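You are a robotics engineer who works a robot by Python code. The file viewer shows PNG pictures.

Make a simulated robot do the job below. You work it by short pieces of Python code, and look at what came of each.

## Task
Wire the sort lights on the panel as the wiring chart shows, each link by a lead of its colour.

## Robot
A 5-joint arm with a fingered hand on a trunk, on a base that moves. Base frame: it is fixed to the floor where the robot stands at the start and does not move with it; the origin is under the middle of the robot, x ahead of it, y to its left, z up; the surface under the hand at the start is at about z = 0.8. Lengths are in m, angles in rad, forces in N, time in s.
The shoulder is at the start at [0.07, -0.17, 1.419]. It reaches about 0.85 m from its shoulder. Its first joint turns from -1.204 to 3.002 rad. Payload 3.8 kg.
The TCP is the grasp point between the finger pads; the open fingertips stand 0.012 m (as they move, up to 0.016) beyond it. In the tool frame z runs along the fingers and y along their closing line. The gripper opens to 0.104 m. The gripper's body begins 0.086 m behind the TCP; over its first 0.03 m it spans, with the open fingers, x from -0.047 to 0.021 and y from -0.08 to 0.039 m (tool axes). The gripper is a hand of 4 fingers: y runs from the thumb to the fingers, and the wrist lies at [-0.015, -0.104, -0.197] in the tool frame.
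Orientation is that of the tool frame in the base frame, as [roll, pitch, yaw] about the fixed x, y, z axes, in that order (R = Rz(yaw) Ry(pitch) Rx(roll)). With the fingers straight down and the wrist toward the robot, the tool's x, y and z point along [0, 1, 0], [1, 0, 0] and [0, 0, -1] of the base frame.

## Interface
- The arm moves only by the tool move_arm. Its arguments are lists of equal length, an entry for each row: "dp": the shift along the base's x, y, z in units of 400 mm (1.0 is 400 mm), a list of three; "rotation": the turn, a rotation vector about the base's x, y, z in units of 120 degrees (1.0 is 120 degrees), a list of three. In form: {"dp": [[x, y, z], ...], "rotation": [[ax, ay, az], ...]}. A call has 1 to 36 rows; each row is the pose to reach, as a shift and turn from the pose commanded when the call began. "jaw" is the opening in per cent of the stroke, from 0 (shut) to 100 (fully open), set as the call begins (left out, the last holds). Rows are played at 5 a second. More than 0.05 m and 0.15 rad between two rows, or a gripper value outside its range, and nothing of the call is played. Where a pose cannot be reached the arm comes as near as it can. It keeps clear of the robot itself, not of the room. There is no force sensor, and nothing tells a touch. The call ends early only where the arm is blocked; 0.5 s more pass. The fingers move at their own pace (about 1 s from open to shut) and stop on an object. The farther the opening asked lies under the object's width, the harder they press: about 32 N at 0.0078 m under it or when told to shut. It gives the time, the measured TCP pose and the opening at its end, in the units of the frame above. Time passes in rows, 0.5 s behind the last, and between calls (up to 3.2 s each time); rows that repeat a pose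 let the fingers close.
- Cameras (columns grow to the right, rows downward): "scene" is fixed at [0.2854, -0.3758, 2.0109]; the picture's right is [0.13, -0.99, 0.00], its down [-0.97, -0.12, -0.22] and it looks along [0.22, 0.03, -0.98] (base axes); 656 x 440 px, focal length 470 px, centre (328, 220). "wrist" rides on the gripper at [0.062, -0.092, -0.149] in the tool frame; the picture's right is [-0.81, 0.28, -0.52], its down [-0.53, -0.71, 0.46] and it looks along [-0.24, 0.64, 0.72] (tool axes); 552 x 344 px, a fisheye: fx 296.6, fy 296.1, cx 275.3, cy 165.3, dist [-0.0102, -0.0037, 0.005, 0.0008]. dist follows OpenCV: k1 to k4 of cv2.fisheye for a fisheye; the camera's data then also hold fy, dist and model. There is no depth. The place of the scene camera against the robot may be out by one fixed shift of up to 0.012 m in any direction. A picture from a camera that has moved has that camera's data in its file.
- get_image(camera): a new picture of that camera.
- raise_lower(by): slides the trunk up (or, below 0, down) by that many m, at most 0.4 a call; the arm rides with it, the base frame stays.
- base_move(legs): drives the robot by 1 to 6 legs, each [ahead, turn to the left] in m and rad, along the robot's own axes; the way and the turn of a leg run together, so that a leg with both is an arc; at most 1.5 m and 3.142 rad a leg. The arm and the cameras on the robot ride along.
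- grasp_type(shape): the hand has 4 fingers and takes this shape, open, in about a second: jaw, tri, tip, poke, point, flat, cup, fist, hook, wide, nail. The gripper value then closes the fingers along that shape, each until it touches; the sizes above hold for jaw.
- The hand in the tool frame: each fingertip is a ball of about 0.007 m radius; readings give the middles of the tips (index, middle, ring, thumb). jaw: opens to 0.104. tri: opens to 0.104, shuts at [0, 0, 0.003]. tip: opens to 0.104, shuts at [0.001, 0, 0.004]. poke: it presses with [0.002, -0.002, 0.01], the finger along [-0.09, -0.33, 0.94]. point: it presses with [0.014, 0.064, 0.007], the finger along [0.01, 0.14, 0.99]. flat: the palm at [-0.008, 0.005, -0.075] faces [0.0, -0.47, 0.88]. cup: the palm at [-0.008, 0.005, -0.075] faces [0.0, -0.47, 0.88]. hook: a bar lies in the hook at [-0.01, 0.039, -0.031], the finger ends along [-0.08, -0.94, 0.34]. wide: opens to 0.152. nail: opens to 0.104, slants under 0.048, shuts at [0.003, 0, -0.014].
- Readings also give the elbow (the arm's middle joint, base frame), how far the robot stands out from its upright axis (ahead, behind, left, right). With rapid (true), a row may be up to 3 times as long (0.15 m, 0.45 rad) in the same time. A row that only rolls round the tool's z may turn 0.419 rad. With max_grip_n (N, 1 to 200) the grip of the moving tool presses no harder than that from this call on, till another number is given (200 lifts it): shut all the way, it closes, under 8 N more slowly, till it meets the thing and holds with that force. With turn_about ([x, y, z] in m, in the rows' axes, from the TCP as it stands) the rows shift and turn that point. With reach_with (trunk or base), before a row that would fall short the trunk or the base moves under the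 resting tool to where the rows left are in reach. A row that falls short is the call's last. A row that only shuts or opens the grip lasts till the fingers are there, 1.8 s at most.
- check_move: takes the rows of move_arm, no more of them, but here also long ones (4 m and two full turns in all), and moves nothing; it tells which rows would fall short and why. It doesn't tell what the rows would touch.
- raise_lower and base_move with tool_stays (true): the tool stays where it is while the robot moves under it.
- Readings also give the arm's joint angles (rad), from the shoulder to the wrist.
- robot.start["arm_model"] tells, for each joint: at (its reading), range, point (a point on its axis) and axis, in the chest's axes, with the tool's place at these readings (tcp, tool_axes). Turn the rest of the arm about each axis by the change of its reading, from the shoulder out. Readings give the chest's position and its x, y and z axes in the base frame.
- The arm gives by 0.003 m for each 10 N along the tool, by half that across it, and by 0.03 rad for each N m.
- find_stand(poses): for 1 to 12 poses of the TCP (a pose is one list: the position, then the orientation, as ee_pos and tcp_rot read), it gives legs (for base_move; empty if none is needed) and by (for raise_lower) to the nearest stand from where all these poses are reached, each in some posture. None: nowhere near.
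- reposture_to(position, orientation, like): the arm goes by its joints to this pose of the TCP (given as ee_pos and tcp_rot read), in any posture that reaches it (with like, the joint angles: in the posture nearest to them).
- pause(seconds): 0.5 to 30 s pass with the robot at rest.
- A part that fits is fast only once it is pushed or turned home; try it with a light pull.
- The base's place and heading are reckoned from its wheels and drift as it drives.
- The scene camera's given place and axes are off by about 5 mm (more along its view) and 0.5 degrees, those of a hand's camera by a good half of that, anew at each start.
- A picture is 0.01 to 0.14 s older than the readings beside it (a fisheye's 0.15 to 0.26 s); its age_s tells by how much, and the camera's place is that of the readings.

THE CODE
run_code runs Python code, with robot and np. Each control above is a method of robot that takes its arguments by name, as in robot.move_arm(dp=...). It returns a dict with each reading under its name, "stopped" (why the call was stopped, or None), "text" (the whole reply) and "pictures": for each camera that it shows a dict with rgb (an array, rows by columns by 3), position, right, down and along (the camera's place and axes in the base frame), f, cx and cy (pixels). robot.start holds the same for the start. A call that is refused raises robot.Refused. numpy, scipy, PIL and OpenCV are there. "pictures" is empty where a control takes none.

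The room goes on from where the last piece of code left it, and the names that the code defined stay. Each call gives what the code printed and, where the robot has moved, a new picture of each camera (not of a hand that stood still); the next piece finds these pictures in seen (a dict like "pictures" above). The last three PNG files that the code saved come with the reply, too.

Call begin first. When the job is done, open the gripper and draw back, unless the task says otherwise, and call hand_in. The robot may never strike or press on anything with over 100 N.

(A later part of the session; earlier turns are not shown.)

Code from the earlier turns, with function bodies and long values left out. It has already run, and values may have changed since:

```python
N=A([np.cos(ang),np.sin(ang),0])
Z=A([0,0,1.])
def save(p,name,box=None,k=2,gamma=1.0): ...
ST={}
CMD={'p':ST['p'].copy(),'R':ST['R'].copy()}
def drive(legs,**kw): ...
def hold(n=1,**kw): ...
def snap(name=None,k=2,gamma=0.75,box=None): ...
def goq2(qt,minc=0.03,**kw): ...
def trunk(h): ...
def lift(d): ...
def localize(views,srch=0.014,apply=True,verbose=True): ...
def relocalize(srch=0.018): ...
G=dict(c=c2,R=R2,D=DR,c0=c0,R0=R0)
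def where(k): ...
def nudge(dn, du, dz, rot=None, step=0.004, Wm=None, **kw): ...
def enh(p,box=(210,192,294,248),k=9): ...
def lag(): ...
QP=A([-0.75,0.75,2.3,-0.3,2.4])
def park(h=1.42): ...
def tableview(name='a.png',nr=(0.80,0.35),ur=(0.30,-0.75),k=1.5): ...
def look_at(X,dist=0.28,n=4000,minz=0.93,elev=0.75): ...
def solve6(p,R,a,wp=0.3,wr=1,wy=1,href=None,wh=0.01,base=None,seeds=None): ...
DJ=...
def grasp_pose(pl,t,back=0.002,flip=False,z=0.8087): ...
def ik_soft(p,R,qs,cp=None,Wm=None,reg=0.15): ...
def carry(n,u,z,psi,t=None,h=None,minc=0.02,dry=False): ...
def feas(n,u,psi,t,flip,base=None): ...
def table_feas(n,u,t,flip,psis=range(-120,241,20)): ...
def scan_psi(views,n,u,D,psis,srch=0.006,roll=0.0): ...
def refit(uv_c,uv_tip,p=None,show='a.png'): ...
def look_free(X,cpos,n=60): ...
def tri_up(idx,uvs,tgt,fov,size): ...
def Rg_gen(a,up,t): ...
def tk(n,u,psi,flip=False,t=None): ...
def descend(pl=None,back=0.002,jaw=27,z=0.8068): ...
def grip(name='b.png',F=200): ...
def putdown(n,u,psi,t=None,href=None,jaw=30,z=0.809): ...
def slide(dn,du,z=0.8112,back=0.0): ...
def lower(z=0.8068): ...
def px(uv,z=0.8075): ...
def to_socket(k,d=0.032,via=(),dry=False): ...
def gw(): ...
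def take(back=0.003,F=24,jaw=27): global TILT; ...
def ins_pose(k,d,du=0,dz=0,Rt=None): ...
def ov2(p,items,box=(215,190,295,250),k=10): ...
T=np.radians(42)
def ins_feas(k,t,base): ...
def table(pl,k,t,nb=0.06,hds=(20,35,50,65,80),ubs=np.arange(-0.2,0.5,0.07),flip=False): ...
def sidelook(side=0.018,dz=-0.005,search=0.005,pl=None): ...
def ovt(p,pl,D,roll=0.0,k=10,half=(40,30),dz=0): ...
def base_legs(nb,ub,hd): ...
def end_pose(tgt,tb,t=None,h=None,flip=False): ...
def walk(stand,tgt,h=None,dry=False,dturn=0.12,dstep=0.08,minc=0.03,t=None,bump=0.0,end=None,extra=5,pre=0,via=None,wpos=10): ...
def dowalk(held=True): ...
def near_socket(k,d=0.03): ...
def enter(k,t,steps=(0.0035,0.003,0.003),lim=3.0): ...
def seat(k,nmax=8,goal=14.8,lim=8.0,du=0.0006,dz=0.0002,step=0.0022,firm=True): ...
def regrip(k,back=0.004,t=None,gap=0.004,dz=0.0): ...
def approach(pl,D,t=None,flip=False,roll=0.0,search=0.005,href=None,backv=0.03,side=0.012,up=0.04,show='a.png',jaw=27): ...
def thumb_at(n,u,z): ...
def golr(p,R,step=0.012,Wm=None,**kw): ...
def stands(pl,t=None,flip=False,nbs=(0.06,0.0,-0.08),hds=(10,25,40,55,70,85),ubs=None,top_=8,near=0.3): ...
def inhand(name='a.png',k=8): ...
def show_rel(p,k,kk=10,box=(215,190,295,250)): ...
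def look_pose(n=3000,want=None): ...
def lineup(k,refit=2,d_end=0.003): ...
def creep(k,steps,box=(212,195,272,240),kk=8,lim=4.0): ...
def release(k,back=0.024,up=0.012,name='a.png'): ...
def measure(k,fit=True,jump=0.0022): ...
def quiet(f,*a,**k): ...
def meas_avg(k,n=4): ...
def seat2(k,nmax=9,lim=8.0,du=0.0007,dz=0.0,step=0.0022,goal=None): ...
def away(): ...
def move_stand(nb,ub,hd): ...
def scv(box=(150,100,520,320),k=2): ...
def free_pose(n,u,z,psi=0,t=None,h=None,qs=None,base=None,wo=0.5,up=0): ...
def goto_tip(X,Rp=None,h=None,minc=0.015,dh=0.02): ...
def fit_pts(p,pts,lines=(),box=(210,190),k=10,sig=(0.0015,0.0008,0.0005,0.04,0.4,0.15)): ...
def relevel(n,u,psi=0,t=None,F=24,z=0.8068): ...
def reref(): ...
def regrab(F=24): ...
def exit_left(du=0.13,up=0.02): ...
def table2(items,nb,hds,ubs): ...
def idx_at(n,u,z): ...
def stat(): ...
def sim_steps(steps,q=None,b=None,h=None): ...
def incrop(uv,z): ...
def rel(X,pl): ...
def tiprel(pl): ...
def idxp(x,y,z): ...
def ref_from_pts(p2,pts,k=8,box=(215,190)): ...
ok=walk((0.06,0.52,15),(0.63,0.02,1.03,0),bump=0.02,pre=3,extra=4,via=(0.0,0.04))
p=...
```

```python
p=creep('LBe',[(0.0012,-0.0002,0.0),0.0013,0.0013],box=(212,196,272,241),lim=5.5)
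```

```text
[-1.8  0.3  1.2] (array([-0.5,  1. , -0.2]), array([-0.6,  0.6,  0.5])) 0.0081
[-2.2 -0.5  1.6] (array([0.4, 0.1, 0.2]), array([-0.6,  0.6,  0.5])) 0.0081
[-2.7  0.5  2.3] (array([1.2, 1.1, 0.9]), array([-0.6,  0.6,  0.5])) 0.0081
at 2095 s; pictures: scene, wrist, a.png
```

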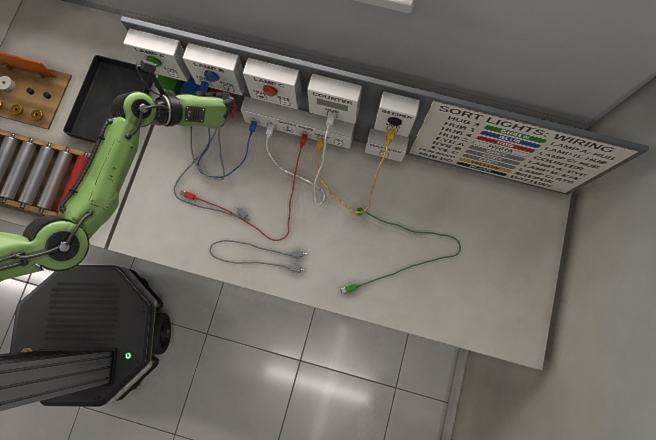

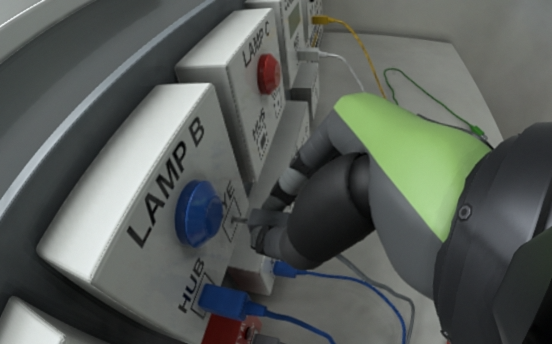

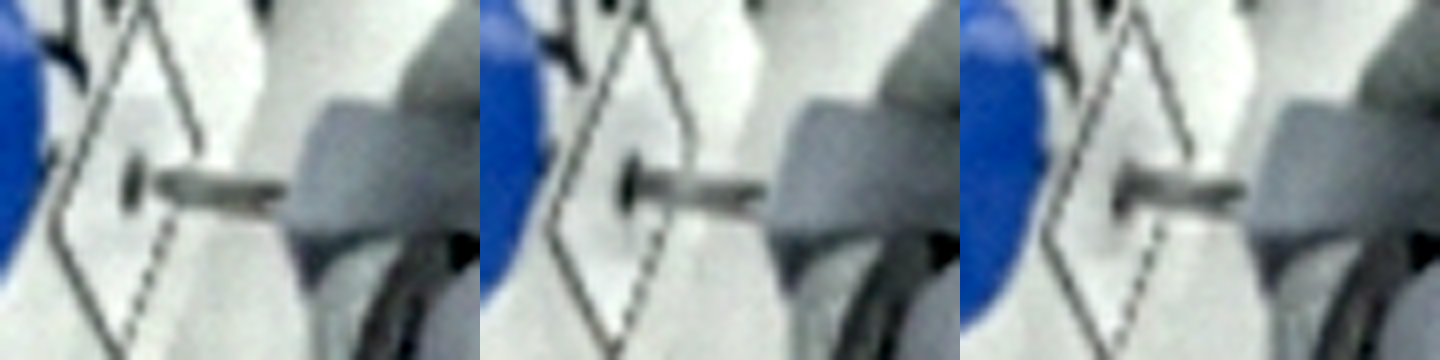

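```python
p=creep('LBe',[(0.0008,0,-0.0008),0.0015,0.0015,0.002,0.002],box=(212,196,272,241),lim=5.0)
```

```text
[-3.  -0.7  0.7] (array([ 1.7, -0.1, -1.5]), array([-0.5,  0.6,  0.5])) 0.0081
[-1.8 -1.1  1.6] (array([ 4.4, -0.5, -0.6]), array([-0.3,  0.7,  0.5])) 0.0081
[-3.2 -0.6  0.8] (array([ 4.5, -0.1, -1.4]), array([-0.2,  0.7,  0.6])) 0.0078
[-1.4  1.8  1.4] (array([ 8.3,  2.4, -0.8]), array([0.1, 0.6, 0.8])) 0.0066
[-2.4  1.1  2.1] (array([ 9.3,  1.7, -0.1]), array([0.2, 0.7, 1. ])) 0.0066
at 2100 s; pictures: scene, wrist, a.png
```

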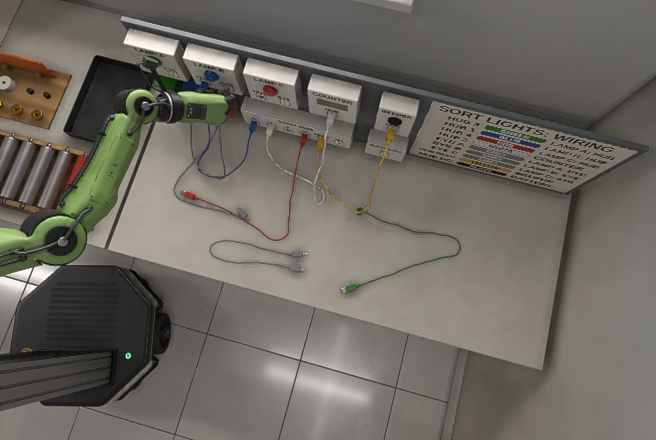

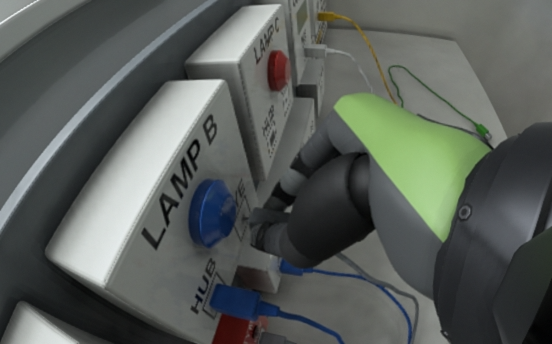

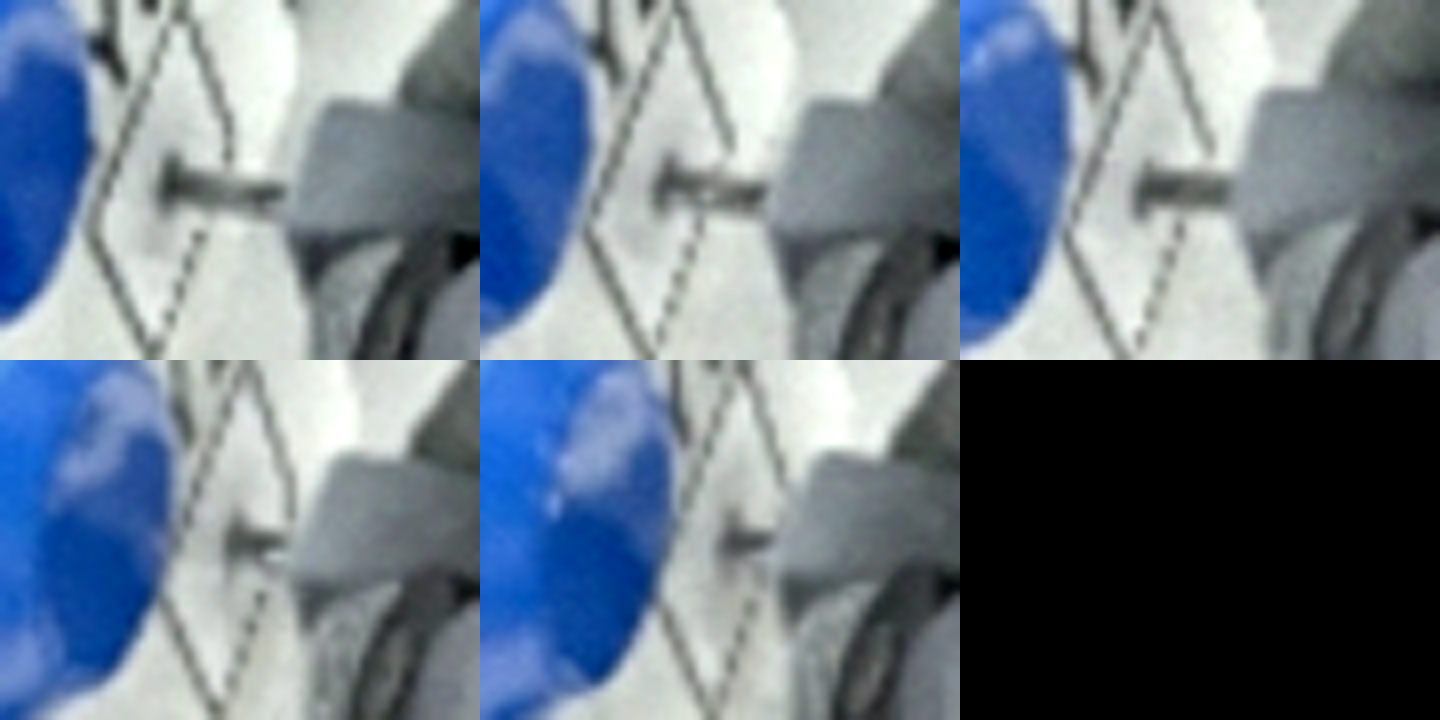

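```python
nudge(0.002,0,0); hold(1); print(lag(),where('LBe'),gw())
g=regrip('LBe',gap=0.006); hold(1); p=snap(); save(enh(p,box=(205,185,300,260),k=8),'a.png',k=1)
```

```text
[-2.9  0.9  1.3] (array([10.8,  1.5, -0.9]), array([0.3, 0.7, 1. ])) 0.0075
 seen ['LCh'] shift [-0.1  0.2 -0.1]
LBe gap mm 5.0 off [ 0.2 -0.1] pitch,yaw [-0.1  0. ] cost 0.18
regripped 0.007 [-0.8  0.1  0.9] (array([10.7,  0.4, -0.4]), array([ 0.1,  0.1, -0.1]))
at 2108 s; pictures: scene, wrist, b.png, a.png
```

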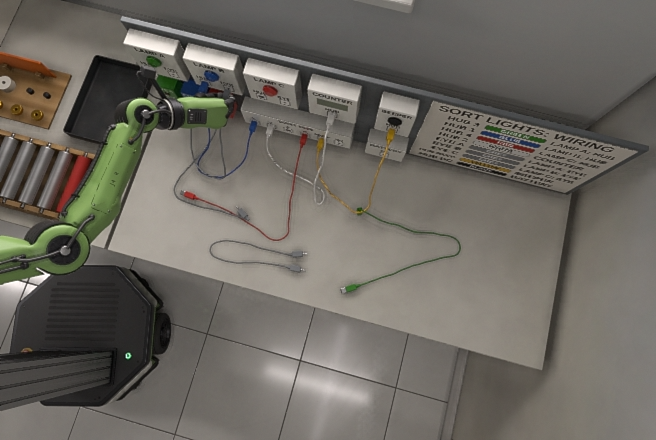

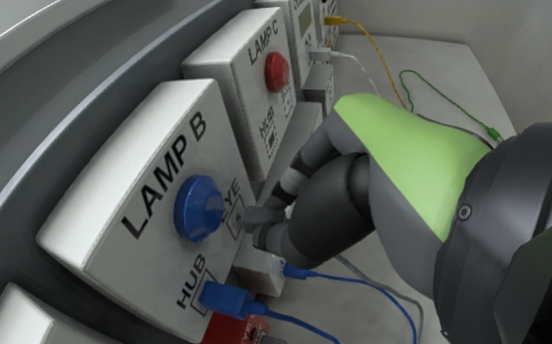

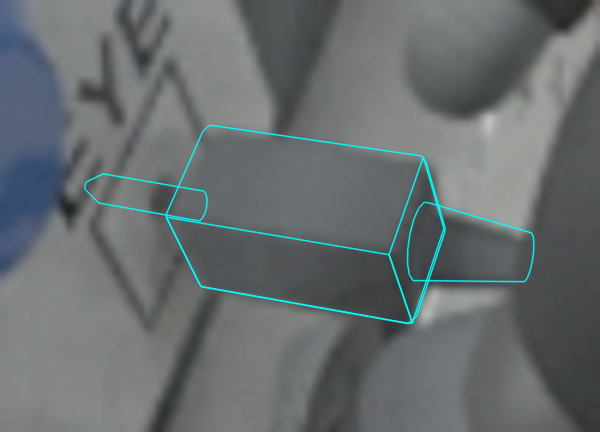

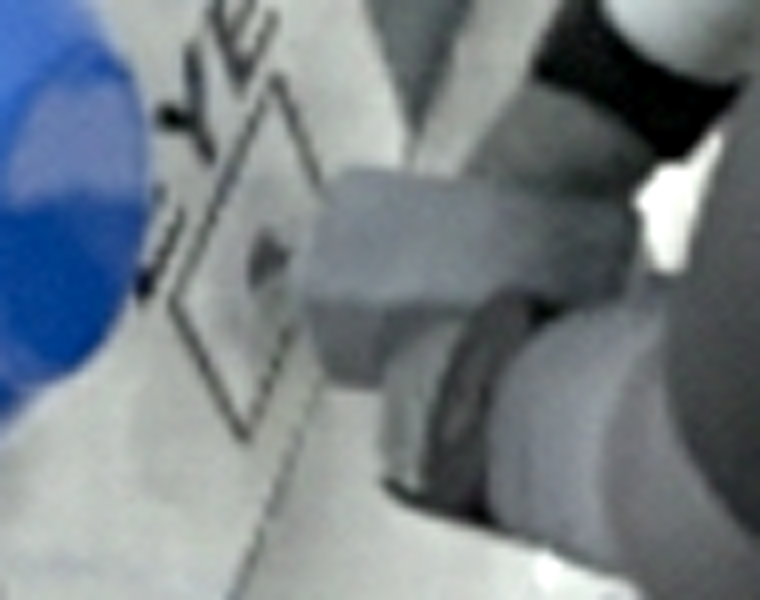

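```python
p=seat2('LBe',lim=8.0,du=0.0005,goal=19.0)
```

```text
[-2.6 -0.2  0.9] [11.   0.6 -0.5] 0.007
[-4.1 -1.7 -0.3] [11.7 -0.5 -1.8] 0.0066
[-5.8 -1.8 -0.1] [12.2 -0.3 -1.3] 0.0066
[-8.2 -3.1 -0.7] [12.  -1.1 -2.1] 0.0066
[-9.4 -3.   1.1] [13.1 -0.7 -0.3] 0.0066
at 2111 s; pictures: scene, wrist, a.png
```

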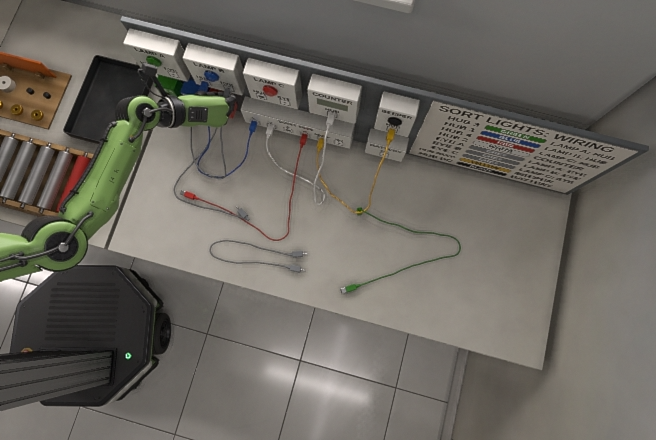

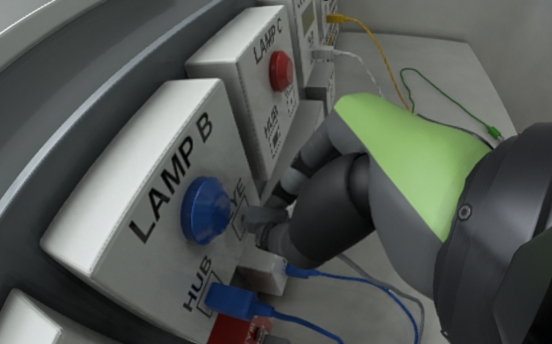

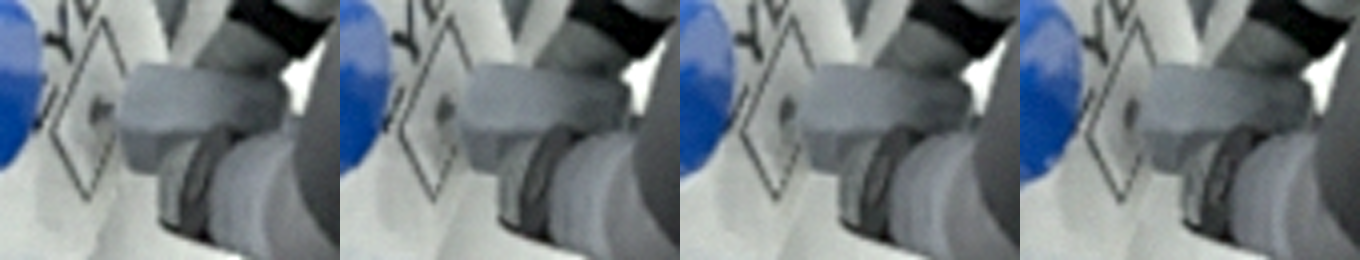

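```python
p=seat2('LBe',nmax=3,lim=3.5,du=0.0007,goal=18.0,step=0.0018)
```

```text
[-7.9 -2.7  0.2] [16.4  0.5 -1.3] 0.0057
[-9.6 -3.3  0.4] [16.5  0.6 -1.1] 0.0074
[-11.1  -3.8   0.3] [16.7  0.6 -1.1] 0.0068
at 2113 s; pictures: scene, wrist, a.png
```

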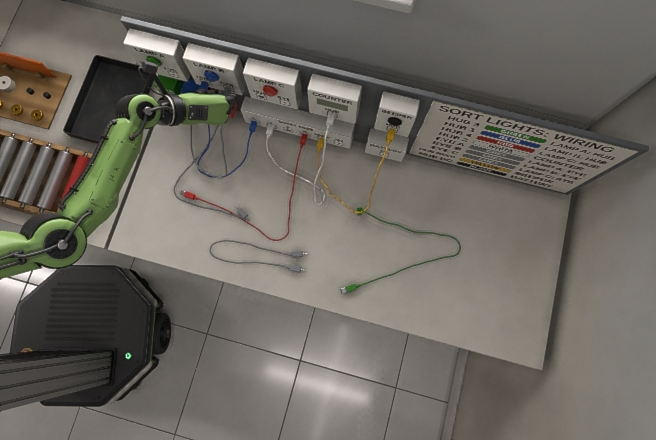

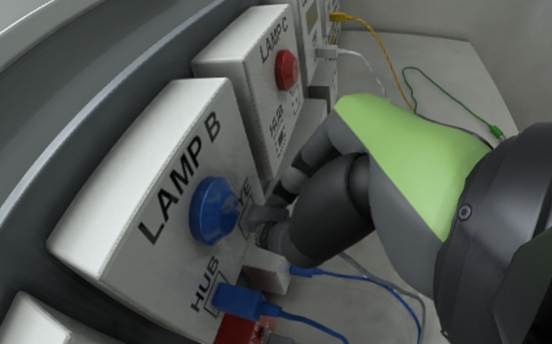

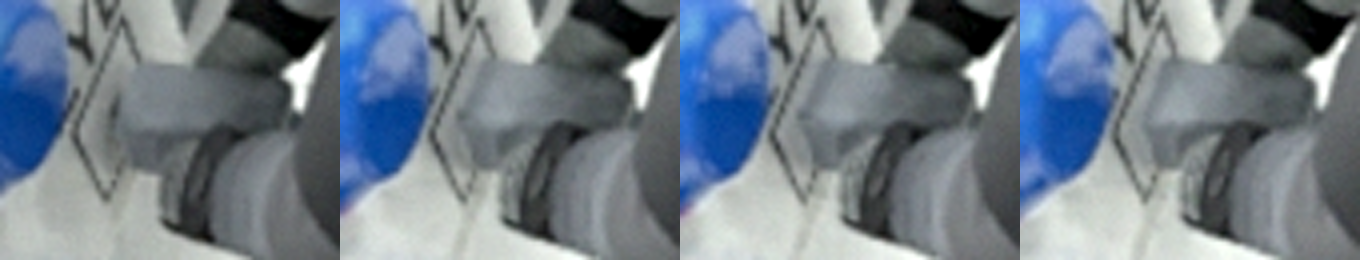

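```python
p,x=release('LBe')
```

```text
unloaded [-0.9  0.3  0.8]
 seen ['LCh'] shift [0.3 0.  0.1]
LBe gap mm -0.0 off [-0.1  0. ] pitch,yaw [0.2 0.3] cost 0.22
at 2117 s; pictures: scene, wrist, a.png, b.png
```

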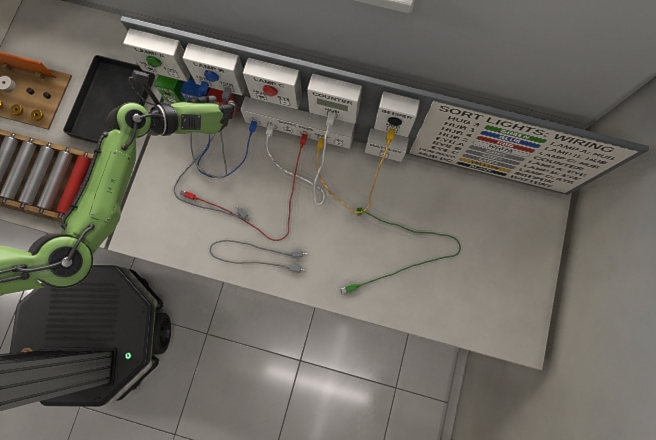

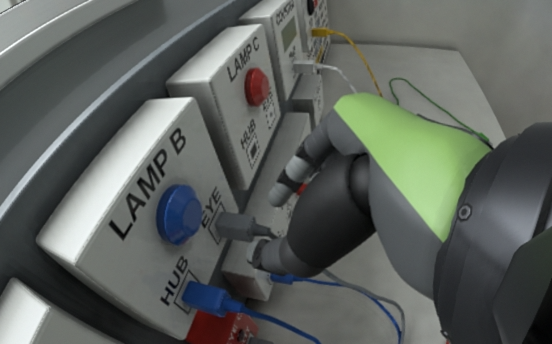

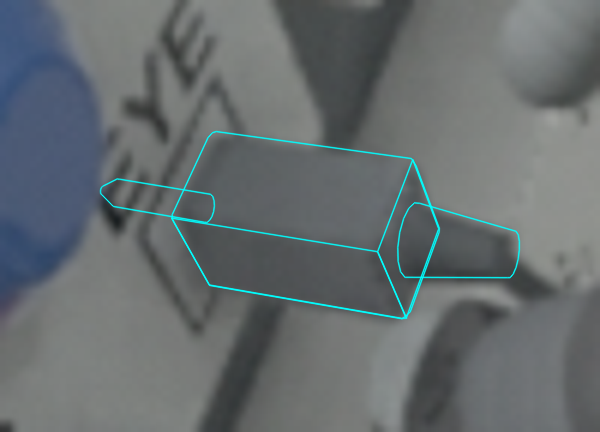

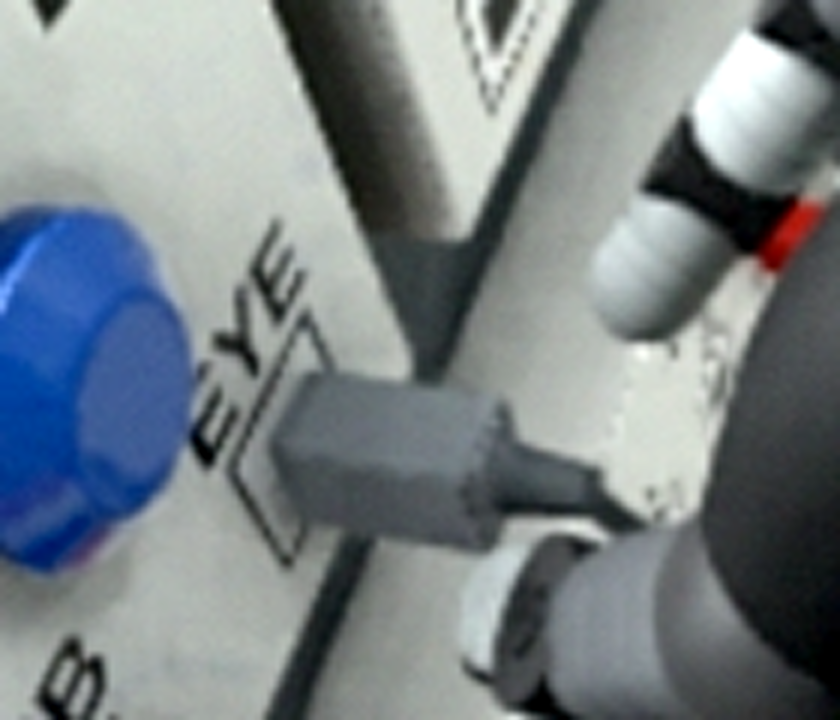

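```python
def away():
    golr(CMD['p']-0.03*N+0.05*Z,CMD['R'],step=0.015)
    dz=max(0,1.10-ST['p'][2]); up=min(dz,1.485-ST['cp'][2]); lift(up)
    try: golr(CMD['p']-0.05*N+(dz-up)*Z,CMD['R'],step=0.02,Wm=np.eye(3))
    except RuntimeError as e_: print('no straight retreat')
    trunk(max(1.45,ST['cp'][2])); return goq2(QP,minc=0.06)
print(away()); stat(); s=tableview(ur=(0.32,-0.45),k=2.0)
```

```text
True
tool [0.461 0.428 1.114] base [0.058 0.52  1.449] 14.8 gw 0.0289
at 2127 s; pictures: scene, wrist, a.png
```

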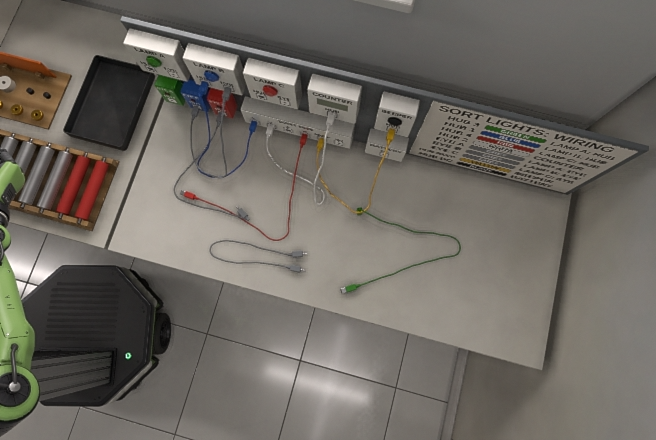

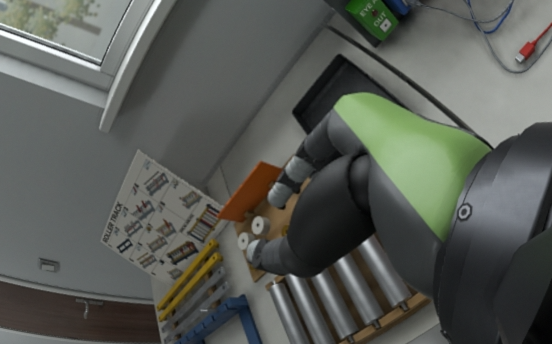

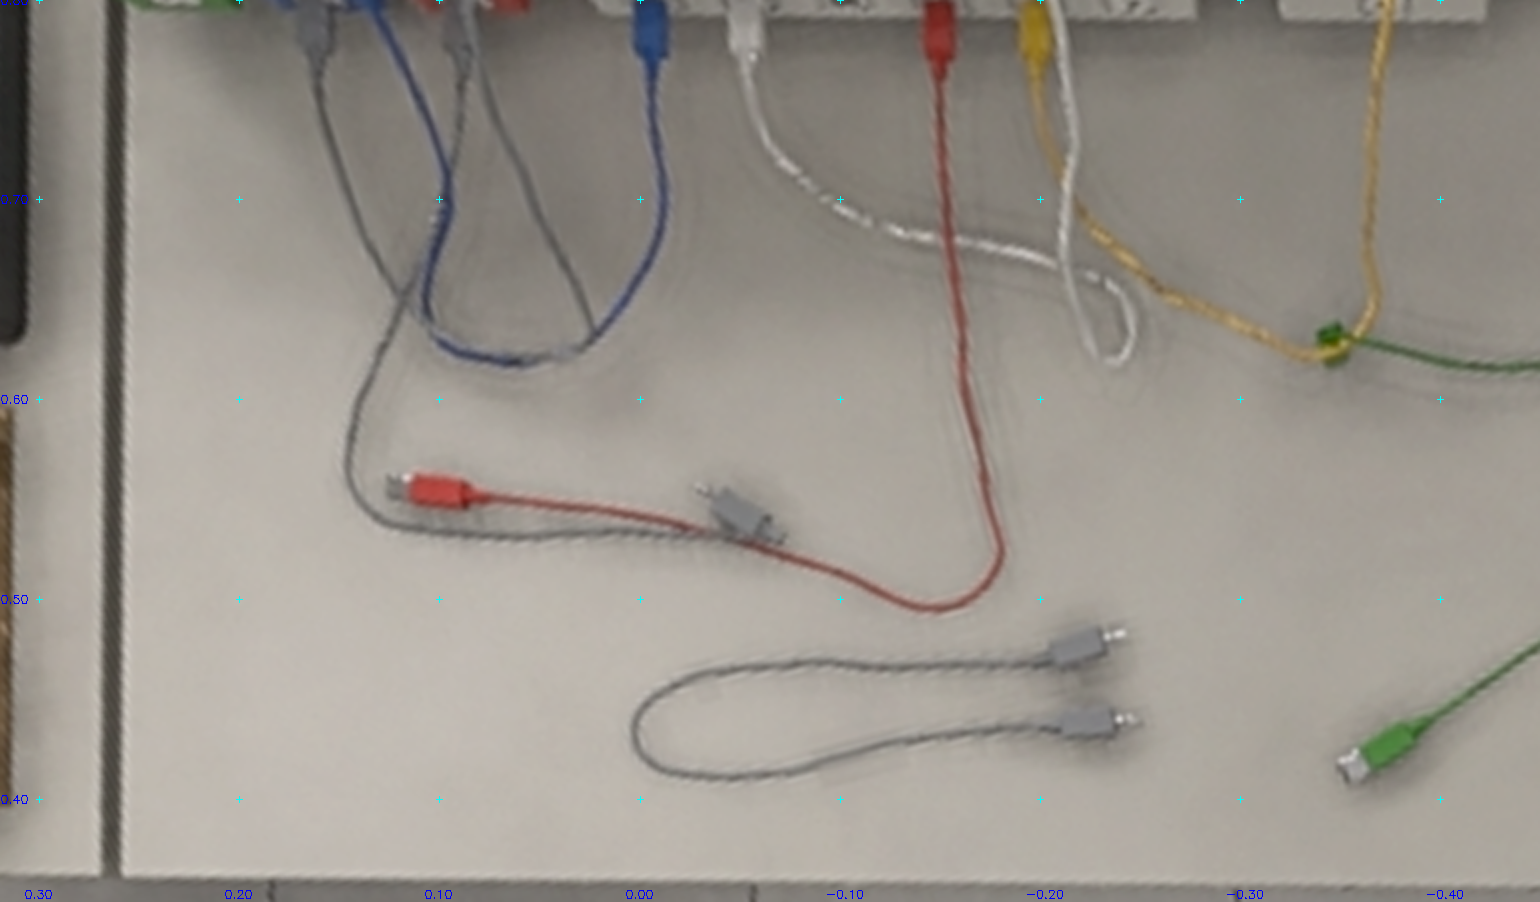

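```python
its=[(0.478,-0.218,-45),(0.478,-0.218,-62),(0.445,-0.223,-50)]
table2(its,0.06,(12,20,28),(0.22,0.3,0.38))
```

```text
12 0.22 h 1.21 q [-0.29, 0.81, 2.01, -1.96, 2.93] e [5, 3, 3] c [0.26, 0.6] | h 1.28 q [-0.09, 0.64, 1.67, -1.96, 2.95] e [6, 10, 4] c [0.24, 0.61] | h 1.25 q [-0.32, 0.76, 1.94, -1.96, 2.95] e [3, 7, 3] c [0.29, 0.6]
12 0.3 h 1.23 q [-0.31, 0.89, 1.76, -1.79, 2.95] e [0, 0, 0] c [0.26, 0.6] | h 1.24 q [-0.09, 0.79, 1.58, -1.96, 2.95] e [0, 3, 1] c [0.23, 0.61] | h 1.27 q [-0.31, 0.83, 1.69, -1.8, 2.95] e [-2, 4, 0] c [0.28, 0.6]
12 0.38 h 1.28 q [-0.28, 0.89, 1.41, -1.45, 2.93] e [0, 0, 0] c [0.26, 0.6] | h 1.27 q [-0.06, 0.83, 1.28, -1.69, 2.95] e [0, 0, 0] c [0.23, 0.61] | h 1.31 q [-0.27, 0.84, 1.32, -1.45, 2.95] e [-1, 2, 0] c [0.28, 0.6]
20 0.22 h 1.26 q [-0.35, 0.79, 1.8, -1.96, 2.95] e [-5, 7, 1] c [0.24, 0.6] | h 1.31 q [-0.15, 0.67, 1.49, -1.96, 2.95] e [-6, 11, 5] c [0.21, 0.61] | h 1.30 q [-0.36, 0.73, 1.71, -1.93, 2.95] e [-7, 10, 3] c [0.26, 0.6]
20 0.3 h 1.35 q [-0.32, 0.76, 1.36, -1.51, 2.95] e [-3, 7, 1] c [0.25, 0.6] | h 1.35 q [-0.09, 0.7, 1.13, -1.67, 2.95] e [-6, 9, 2] c [0.21, 0.61] | h 1.39 q [-0.28, 0.7, 1.21, -1.45, 2.95] e [-3, 10, 2] c [0.26, 0.6]
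20 0.38 h 1.37 q [-0.25, 0.79, 1.0, -1.19, 2.95] e [-1, 5, 0] c [0.25, 0.6] | h 1.37 q [0.02, 0.75, 0.73, -1.32, 2.95] e [-2, 6, 1] c [0.22, 0.61] | h 1.41 q [-0.19, 0.74, 0.84, -1.13, 2.95] e [-1, 7, 0] c [0.27, 0.6]
28 0.22 h 1.40 q [-0.31, 0.64, 1.27, -1.53, 2.95] e [-5, 14, 3] c [0.23, 0.6] | h 1.47 q [0.11, 0.54, 0.53, -1.3, 2.95] e [-5, 18, 3] c [0.2, 0.61] | h 1.46 q [-0.23, 0.56, 1.01, -1.38, 2.95] e [-4, 17, 3] c [0.25, 0.6]
28 0.3 h 1.45 q [-0.19, 0.65, 0.78, -1.11, 2.95] e [-1, 12, 1] c [0.24, 0.6] | h 1.45 q [0.24, 0.63, 0.15, -1.0, 2.95] e [0, 13, 1] c [0.21, 0.61] | h 1.48 q [-0.08, 0.6, 0.51, -0.99, 2.95] e [-1, 14, 1] c [0.26, 0.6]
28 0.38 h 1.43 q [-0.1, 0.72, 0.44, -0.82, 2.95] e [1, 7, 0] c [0.25, 0.6] | h 1.40 q [0.22, 0.75, 0.08, -0.9, 2.95] e [0, 7, 0] c [0.22, 0.61] | h 1.45 q [0.02, 0.7, 0.18, -0.7, 2.95] e [1, 8, -1] c [0.28, 0.6]
at 2127 s; pictures: none, as the robot has not moved
```

```python
its=[(0.476,-0.218,-75),(0.439,-0.223,-88)]
table2(its,0.06,(-14,-7,0,6),(0.34,0.40,0.46,0.52))
```

```text
-14 0.34 h 1.17 q [0.46, 0.48, 1.54, -1.96, 2.59] e [25, 17, 8] c [0.25, 0.63] | h 1.24 q [0.46, 0.45, 1.32, -1.96, 2.85] e [22, 20, 2] c [0.26, 0.62]
-14 0.4 - | h 1.17 q [0.54, 0.56, 1.32, -1.96, 2.73] e [22, 16, 5] c [0.27, 0.63]
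-14 0.46 - | h 1.11 q [0.65, 0.66, 1.25, -1.91, 2.61] e [22, 13, 9] c [0.27, 0.63]
-14 0.52 h 1.08 q [0.74, 0.71, 1.13, -1.63, 2.32] e [22, 7, 14] c [0.25, 0.62] | h 1.10 q [0.73, 0.72, 1.06, -1.71, 2.52] e [23, 10, 12] c [0.28, 0.62]
-7 0.34 h 1.19 q [0.35, 0.59, 1.53, -1.96, 2.71] e [19, 13, 6] c [0.25, 0.62] | h 1.25 q [0.37, 0.55, 1.31, -1.96, 2.94] e [16, 15, 1] c [0.24, 0.63]
-7 0.4 h 1.13 q [0.44, 0.7, 1.48, -1.96, 2.61] e [16, 9, 7] c [0.25, 0.62] | h 1.19 q [0.43, 0.66, 1.29, -1.96, 2.83] e [15, 11, 4] c [0.24, 0.63]
-7 0.46 - | h 1.11 q [0.54, 0.79, 1.26, -1.96, 2.69] e [15, 8, 7] c [0.25, 0.63]
-7 0.52 h 1.06 q [0.64, 0.85, 1.17, -1.71, 2.41] e [16, 4, 10] c [0.25, 0.62] | h 1.09 q [0.64, 0.86, 1.09, -1.79, 2.59] e [17, 6, 10] c [0.26, 0.63]
0 0.34 h 1.21 q [0.23, 0.68, 1.48, -1.96, 2.84] e [12, 9, 4] c [0.23, 0.62] | h 1.26 q [0.28, 0.63, 1.24, -1.96, 2.95] e [8, 12, 4] c [0.22, 0.63]
0 0.4 h 1.16 q [0.3, 0.8, 1.42, -1.96, 2.74] e [9, 5, 4] c [0.22, 0.62] | h 1.21 q [0.33, 0.75, 1.22, -1.96, 2.93] e [9, 6, 2] c [0.22, 0.63]
0 0.46 h 1.08 q [0.43, 0.93, 1.34, -1.96, 2.59] e [7, 2, 4] c [0.22, 0.62] | h 1.13 q [0.42, 0.88, 1.17, -1.96, 2.79] e [8, 4, 4] c [0.22, 0.63]
0 0.52 h 1.05 q [0.53, 0.99, 1.15, -1.79, 2.49] e [8, 1, 6] c [0.23, 0.62] | h 1.07 q [0.55, 0.99, 1.06, -1.87, 2.64] e [9, 2, 6] c [0.23, 0.63]
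6 0.34 h 1.23 q [0.14, 0.74, 1.41, -1.96, 2.95] e [7, 5, 2] c [0.21, 0.62] | h 1.28 q [0.23, 0.68, 1.13, -1.96, 2.95] e [0, 10, 5] c [0.2, 0.63]
6 0.4 h 1.18 q [0.2, 0.86, 1.33, -1.96, 2.85] e [3, 2, 1] c [0.2, 0.62] | h 1.22 q [0.26, 0.8, 1.1, -1.96, 2.95] e [1, 4, 2] c [0.2, 0.63]
6 0.46 h 1.10 q [0.32, 0.99, 1.23, -1.96, 2.7] e [0, 0, 0] c [0.19, 0.62] | h 1.14 q [0.35, 0.94, 1.04, -1.96, 2.86] e [1, 0, 1] c [0.19, 0.63]
6 0.52 h 1.04 q [0.47, 1.09, 1.07, -1.86, 2.53] e [1, 0, 1] c [0.2, 0.62] | h 1.05 q [0.5, 1.09, 0.97, -1.92, 2.66] e [3, 0, 2] c [0.2, 0.63]
at 2127 s; pictures: none, as the robot has not moved
```

```python
table2([(0.476,-0.218,-75),(0.439,-0.223,-88)],0.06,(8,9),(0.45,))
table2([(0.49,0.16,20),(0.49,0.16,45),(0.49,0.16,70)],0.06,(8,25,45),(0.45,))
table2([(0.49,0.16,20),(0.49,0.16,45),(0.49,0.16,70)],-0.04,(8,25,45),(0.435,))
```

```text
8 0.45 h 1.17 q [0.24, 0.93, 1.13, -1.85, 2.81] e [0, 0, 0] c [0.19, 0.62] | h 1.19 q [0.31, 0.9, 0.96, -1.89, 2.93] e [0, 0, 0] c [0.19, 0.63]
9 0.45 h 1.19 q [0.22, 0.91, 1.07, -1.79, 2.84] e [0, 0, 0] c [0.19, 0.62] | h 1.21 q [0.3, 0.89, 0.88, -1.82, 2.95] e [0, 0, 0] c [0.19, 0.63]
8 0.45 h 1.14 q [-0.56, 1.04, 2.46, -1.41, 2.41] e [4, 4, 1] c [0.27, 0.79] | h 1.48 q [-0.22, 0.36, 0.97, 0.14, 1.43] e [0, 0, 0] c [0.24, 0.92] | h 1.24 q [-0.73, 1.16, 1.88, -0.1, 1.99] e [0, 0, 0] c [0.23, 0.77]
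25 0.45 h 1.22 q [-0.94, 1.25, 2.34, -1.52, 2.95] e [2, 14, -6] c [0.27, 0.81] | h 1.48 q [-0.42, 0.53, 0.93, 0.24, 1.81] e [9, 1, 7] c [0.24, 0.9] | h 1.42 q [-0.58, 0.67, 1.12, 0.38, 1.69] e [0, 0, 0] c [0.23, 0.87]
45 0.45 h 1.37 q [-1.01, 0.87, 1.83, -1.1, 2.95] e [8, 23, -6] c [0.28, 0.88] | h 1.48 q [-0.31, 0.53, 0.08, 0.93, 2.03] e [16, -2, 15] c [0.24, 0.87] | h 1.47 q [-0.32, 0.55, 0.08, 1.01, 1.74] e [5, 1, 3] c [0.23, 0.86]
8 0.43 - | h 1.42 q [-0.09, 0.37, 1.14, -0.15, 1.41] e [-1, 0, -2] c [0.25, 0.92] | h 1.11 q [-0.63, 1.64, 1.96, -0.2, 2.48] e [0, 0, 0] c [0.23, 0.75]
25 0.43 h 1.18 q [-0.76, 1.34, 2.23, -1.39, 2.95] e [0, 3, -2] c [0.27, 0.8] | h 1.48 q [-0.13, 0.5, 0.7, 0.22, 1.71] e [4, 0, 4] c [0.24, 0.91] | h 1.32 q [-0.6, 0.95, 1.42, 0.09, 1.97] e [0, 0, 0] c [0.23, 0.82]
45 0.43 h 1.35 q [-0.87, 0.97, 1.73, -1.09, 2.95] e [4, 15, -4] c [0.27, 0.88] | h 1.48 q [-0.14, 0.59, 0.08, 0.7, 2.01] e [10, 0, 9] c [0.24, 0.9] | h 1.45 q [-0.2, 0.63, 0.11, 0.89, 1.78] e [0, 0, 0] c [0.23, 0.87]
at 2127 s; pictures: none, as the robot has not moved
```

```python
table2([(0.476,-0.218,-75),(0.439,-0.223,-88),(0.49,0.16,65)],0.058,(7,9,11),(0.52,))
table(None,'EA',T,nb=0.058,hds=(25,35,42),ubs=(0.52,)); table(None,'LAe',T,nb=0.058,hds=(15,25,32),ubs=(0.52,))
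```

```text
7 0.52 h 1.03 q [0.47, 1.11, 1.05, -1.86, 2.54] e [1, 0, 1] c [0.19, 0.62] | h 1.05 q [0.5, 1.1, 0.94, -1.92, 2.66] e [2, 0, 2] c [0.2, 0.63] | h 1.26 q [-0.7, 1.14, 1.67, 0.05, 2.02] e [0, 0, 0] c [0.23, 0.85]
9 0.52 h 1.12 q [0.38, 1.04, 0.89, -1.7, 2.66] e [0, 0, 0] c [0.19, 0.62] | h 1.04 q [0.49, 1.14, 0.89, -1.93, 2.66] e [0, 0, 0] c [0.19, 0.63] | h 1.28 q [-0.7, 1.08, 1.6, 0.09, 1.98] e [0, 0, 0] c [0.23, 0.86]
11 0.52 h 1.16 q [0.36, 1.01, 0.75, -1.57, 2.71] e [0, 0, 0] c [0.19, 0.62] | h 1.13 q [0.44, 1.05, 0.67, -1.72, 2.77] e [0, 0, 0] c [0.19, 0.63] | h 1.30 q [-0.69, 1.02, 1.53, 0.14, 1.94] e [0, 0, 0] c [0.23, 0.87]
25 0.52 - | h 1.14 q [0.18, 0.89, 1.74, -1.62, 2.23] e [0, 0, 0]
35 0.52 - | h 1.27 q [-0.18, 0.95, 1.51, -1.31, 2.63] e [0, 0, 0]
42 0.52 - | h 1.33 q [-0.33, 0.96, 1.35, -1.17, 2.82] e [0, 0, 0]
15 0.52 - | h 1.17 q [0.62, 0.78, 1.71, -1.75, 1.8] e [1, 0, 1]
25 0.52 - | h 1.38 q [0.04, 0.91, 1.52, -1.32, 2.34] e [0, 0, 0]
32 0.52 - | h 1.45 q [-0.15, 0.95, 1.37, -1.15, 2.58] e [0, 0, 0]
at 2127 s; pictures: none, as the robot has not moved
```

```python
drive([[0,float(np.radians(10.5-14.8))]]); relocalize(); stat()
pl=approach((0.476,-0.218,-75),DJ,backv=0.03,jaw=26,search=0.006)
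```

```text
loc ['LAh', 'LAe', 'LCh', 'LCe'] shift mm [-0.8 -1.2  0.3] yaw deg -0.18 rms 0.07 sig [0.6 0.6 0.5 2.3]
loc ['LAh', 'LCh', 'LCe'] shift mm [-0.   0.2  0.2] yaw deg -0.03 rms 0.05 sig [0.6 0.6 0.5 2.5]
tool [0.616 0.205 1.079] base [0.057 0.519 1.449] 10.6 gw 0.0289
h 1.152 [ 0.36  1.02  0.78 -1.6   2.7 ] err deg [-0. -0. -0.]
plug [ 0.4801 -0.217   0.8072] -71.1 cost 0.08
at 2143 s; pictures: scene, wrist, a.png
```

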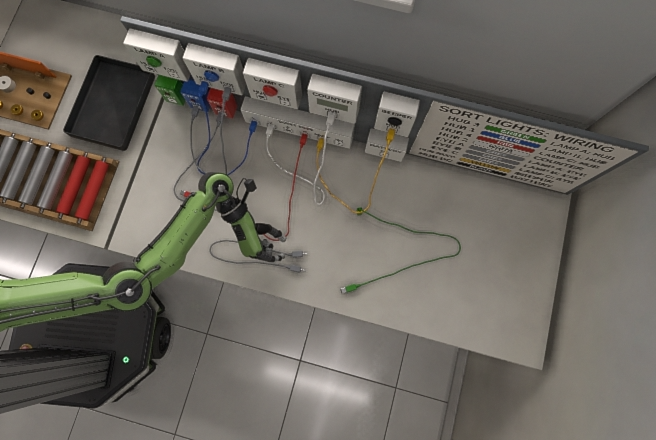

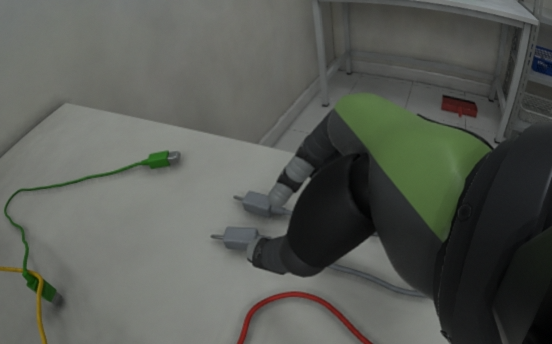

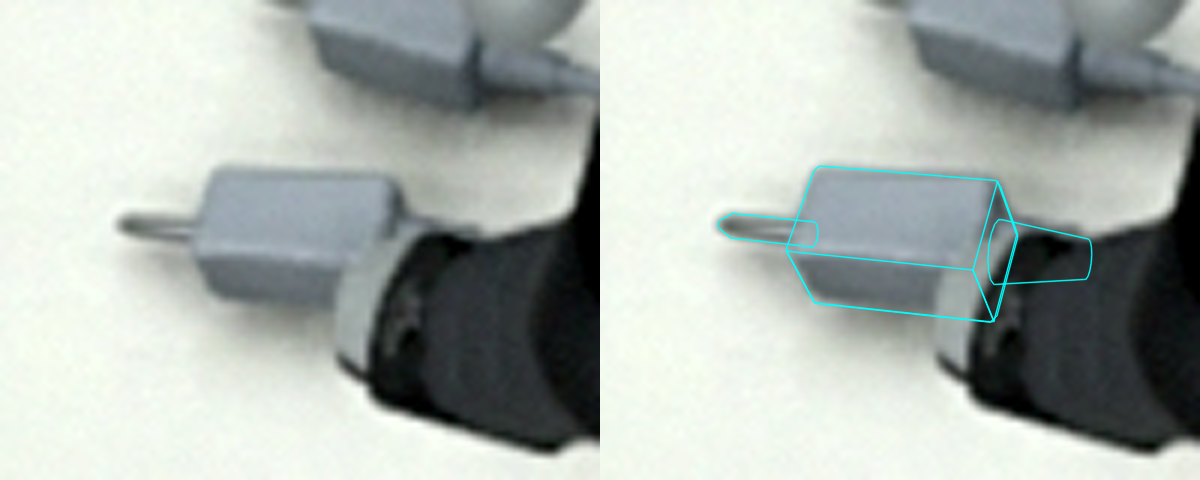

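```python
G['pl']=(pl[0],pl[1]+0.0004,-70.0)
ok=take(back=0.002,F=24,jaw=26); print(ok)
if ok: inhand()
```

```text
down: off mm [-0.5  1.6  2.6] deg [-1.3 -0.8 -1.7] tips z [0.8096 0.8099]
grip 0.0092 0.0097 [0.0005, 0.0097, 0.0043] [0.0017, -0.0143, 0.0022]
plug [ 0.4842 -0.2179  0.8072] -73.9 cost 0.12
 table: centre [ 4.9  1.7 -1. ] [ 1.2  0.8 -2.3]
 lifted 0.0097
True
in hand: centre [ 5.9  1.1 -1.5] roll,pitch,yaw [ 1.3  0.4 -2.8] tip [33.3 -0.2 -1.7] cost 0.1
at 2150 s; pictures: scene, wrist, b.png, a.png
```

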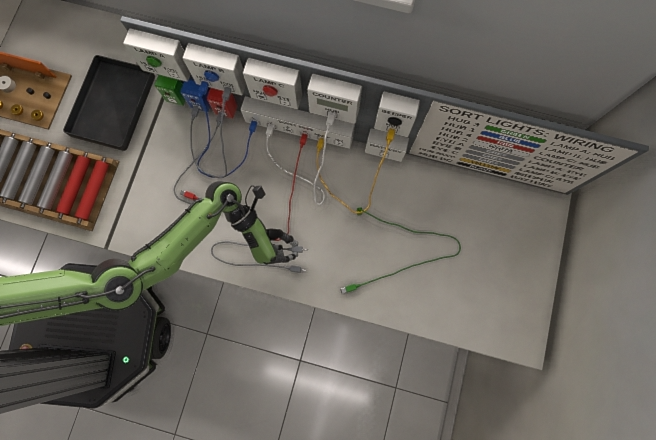

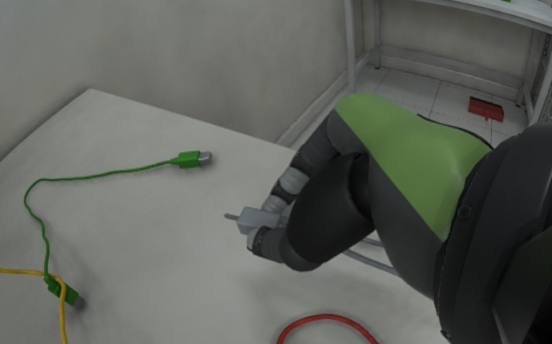

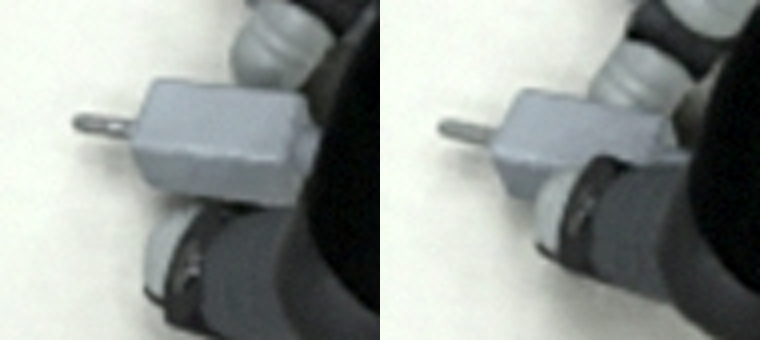

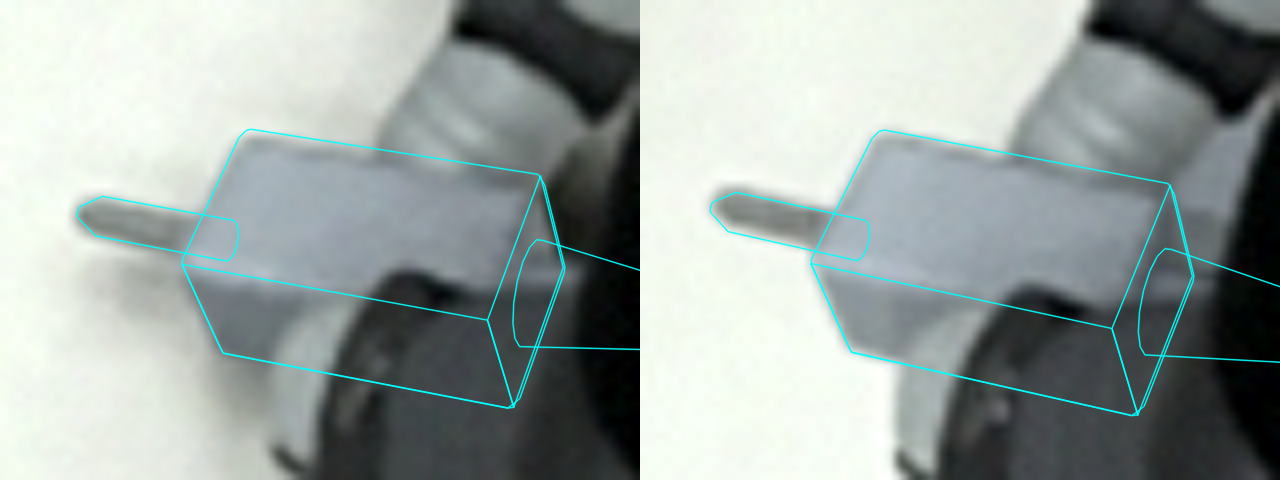

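```python
lift(0.04)
walk(None,(0.485,0.16,0.87,65),dry=True,bump=0.13,extra=12,via=(-0.02,0))
```

```text
end h 1.361 [-0.69  1.01  1.55  0.12  1.93] [ 0. -0.  0.]
[0, 0] h 1.30 [0.15, 0.99, 1.0, -1.64, 2.7] [0.48, -0.18, 0.93] psi -68 up -0 c 0.065
[0, 0] h 1.35 [0.01, 0.97, 1.18, -1.65, 2.71] [0.47, -0.15, 0.96] psi -61 up -2 c 0.092
[0, 0] h 1.39 [-0.14, 0.96, 1.33, -1.63, 2.71] [0.47, -0.12, 0.98] psi -53 up -3 c 0.120
[0, 0] h 1.43 [-0.27, 0.96, 1.47, -1.57, 2.7] [0.47, -0.09, 1.0] psi -44 up -6 c 0.145
[0, 0] h 1.46 [-0.39, 0.97, 1.59, -1.47, 2.69] [0.47, -0.06, 1.01] psi -33 up -8 c 0.165
[0, 0] h 1.48 [-0.49, 0.98, 1.67, -1.33, 2.65] [0.47, -0.03, 1.01] psi -22 up -11 c 0.178
[0, 0] h 1.48 [-0.58, 1.01, 1.72, -1.16, 2.59] [0.47, 0.0, 1.01] psi -9 up -13 c 0.185
[0, 0] h 1.48 [-0.65, 1.03, 1.72, -0.93, 2.5] [0.47, 0.03, 0.99] psi 6 up -14 c 0.171
[0, 0] h 1.48 [-0.69, 1.01, 1.67, -0.64, 2.39] [0.47, 0.07, 0.97] psi 20 up -13 c 0.145
[0, 0] h 1.46 [-0.7, 1.01, 1.62, -0.37, 2.25] [0.48, 0.1, 0.94] psi 35 up -9 c 0.115
[0, 0] h 1.41 [-0.7, 1.01, 1.58, -0.11, 2.09] [0.48, 0.13, 0.91] psi 49 up -5 c 0.077
[0, 0] h 1.36 [-0.69, 1.01, 1.55, 0.12, 1.93] [0.48, 0.16, 0.87] psi 62 up -0 c 0.042
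walk [] ok
at 2152 s; pictures: scene, wrist
```

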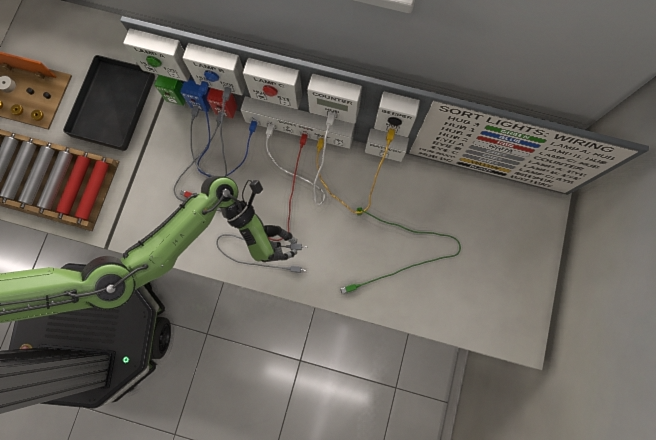

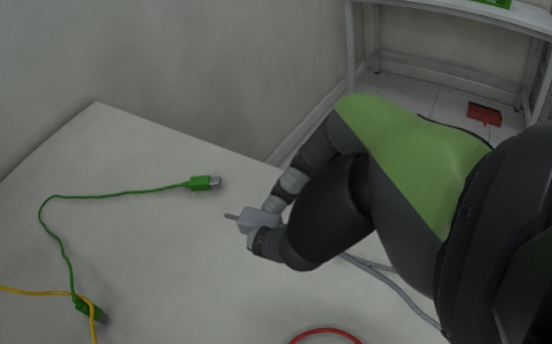

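```python
print(dowalk()); s=tableview(ur=(0.32,-0.45),k=2.0)
```

```text
walked [0.058 0.518 1.358] 10.6 tool [0.484 0.158 0.871] gw 0.0097
True
at 2177 s; pictures: scene, wrist, a.png
```

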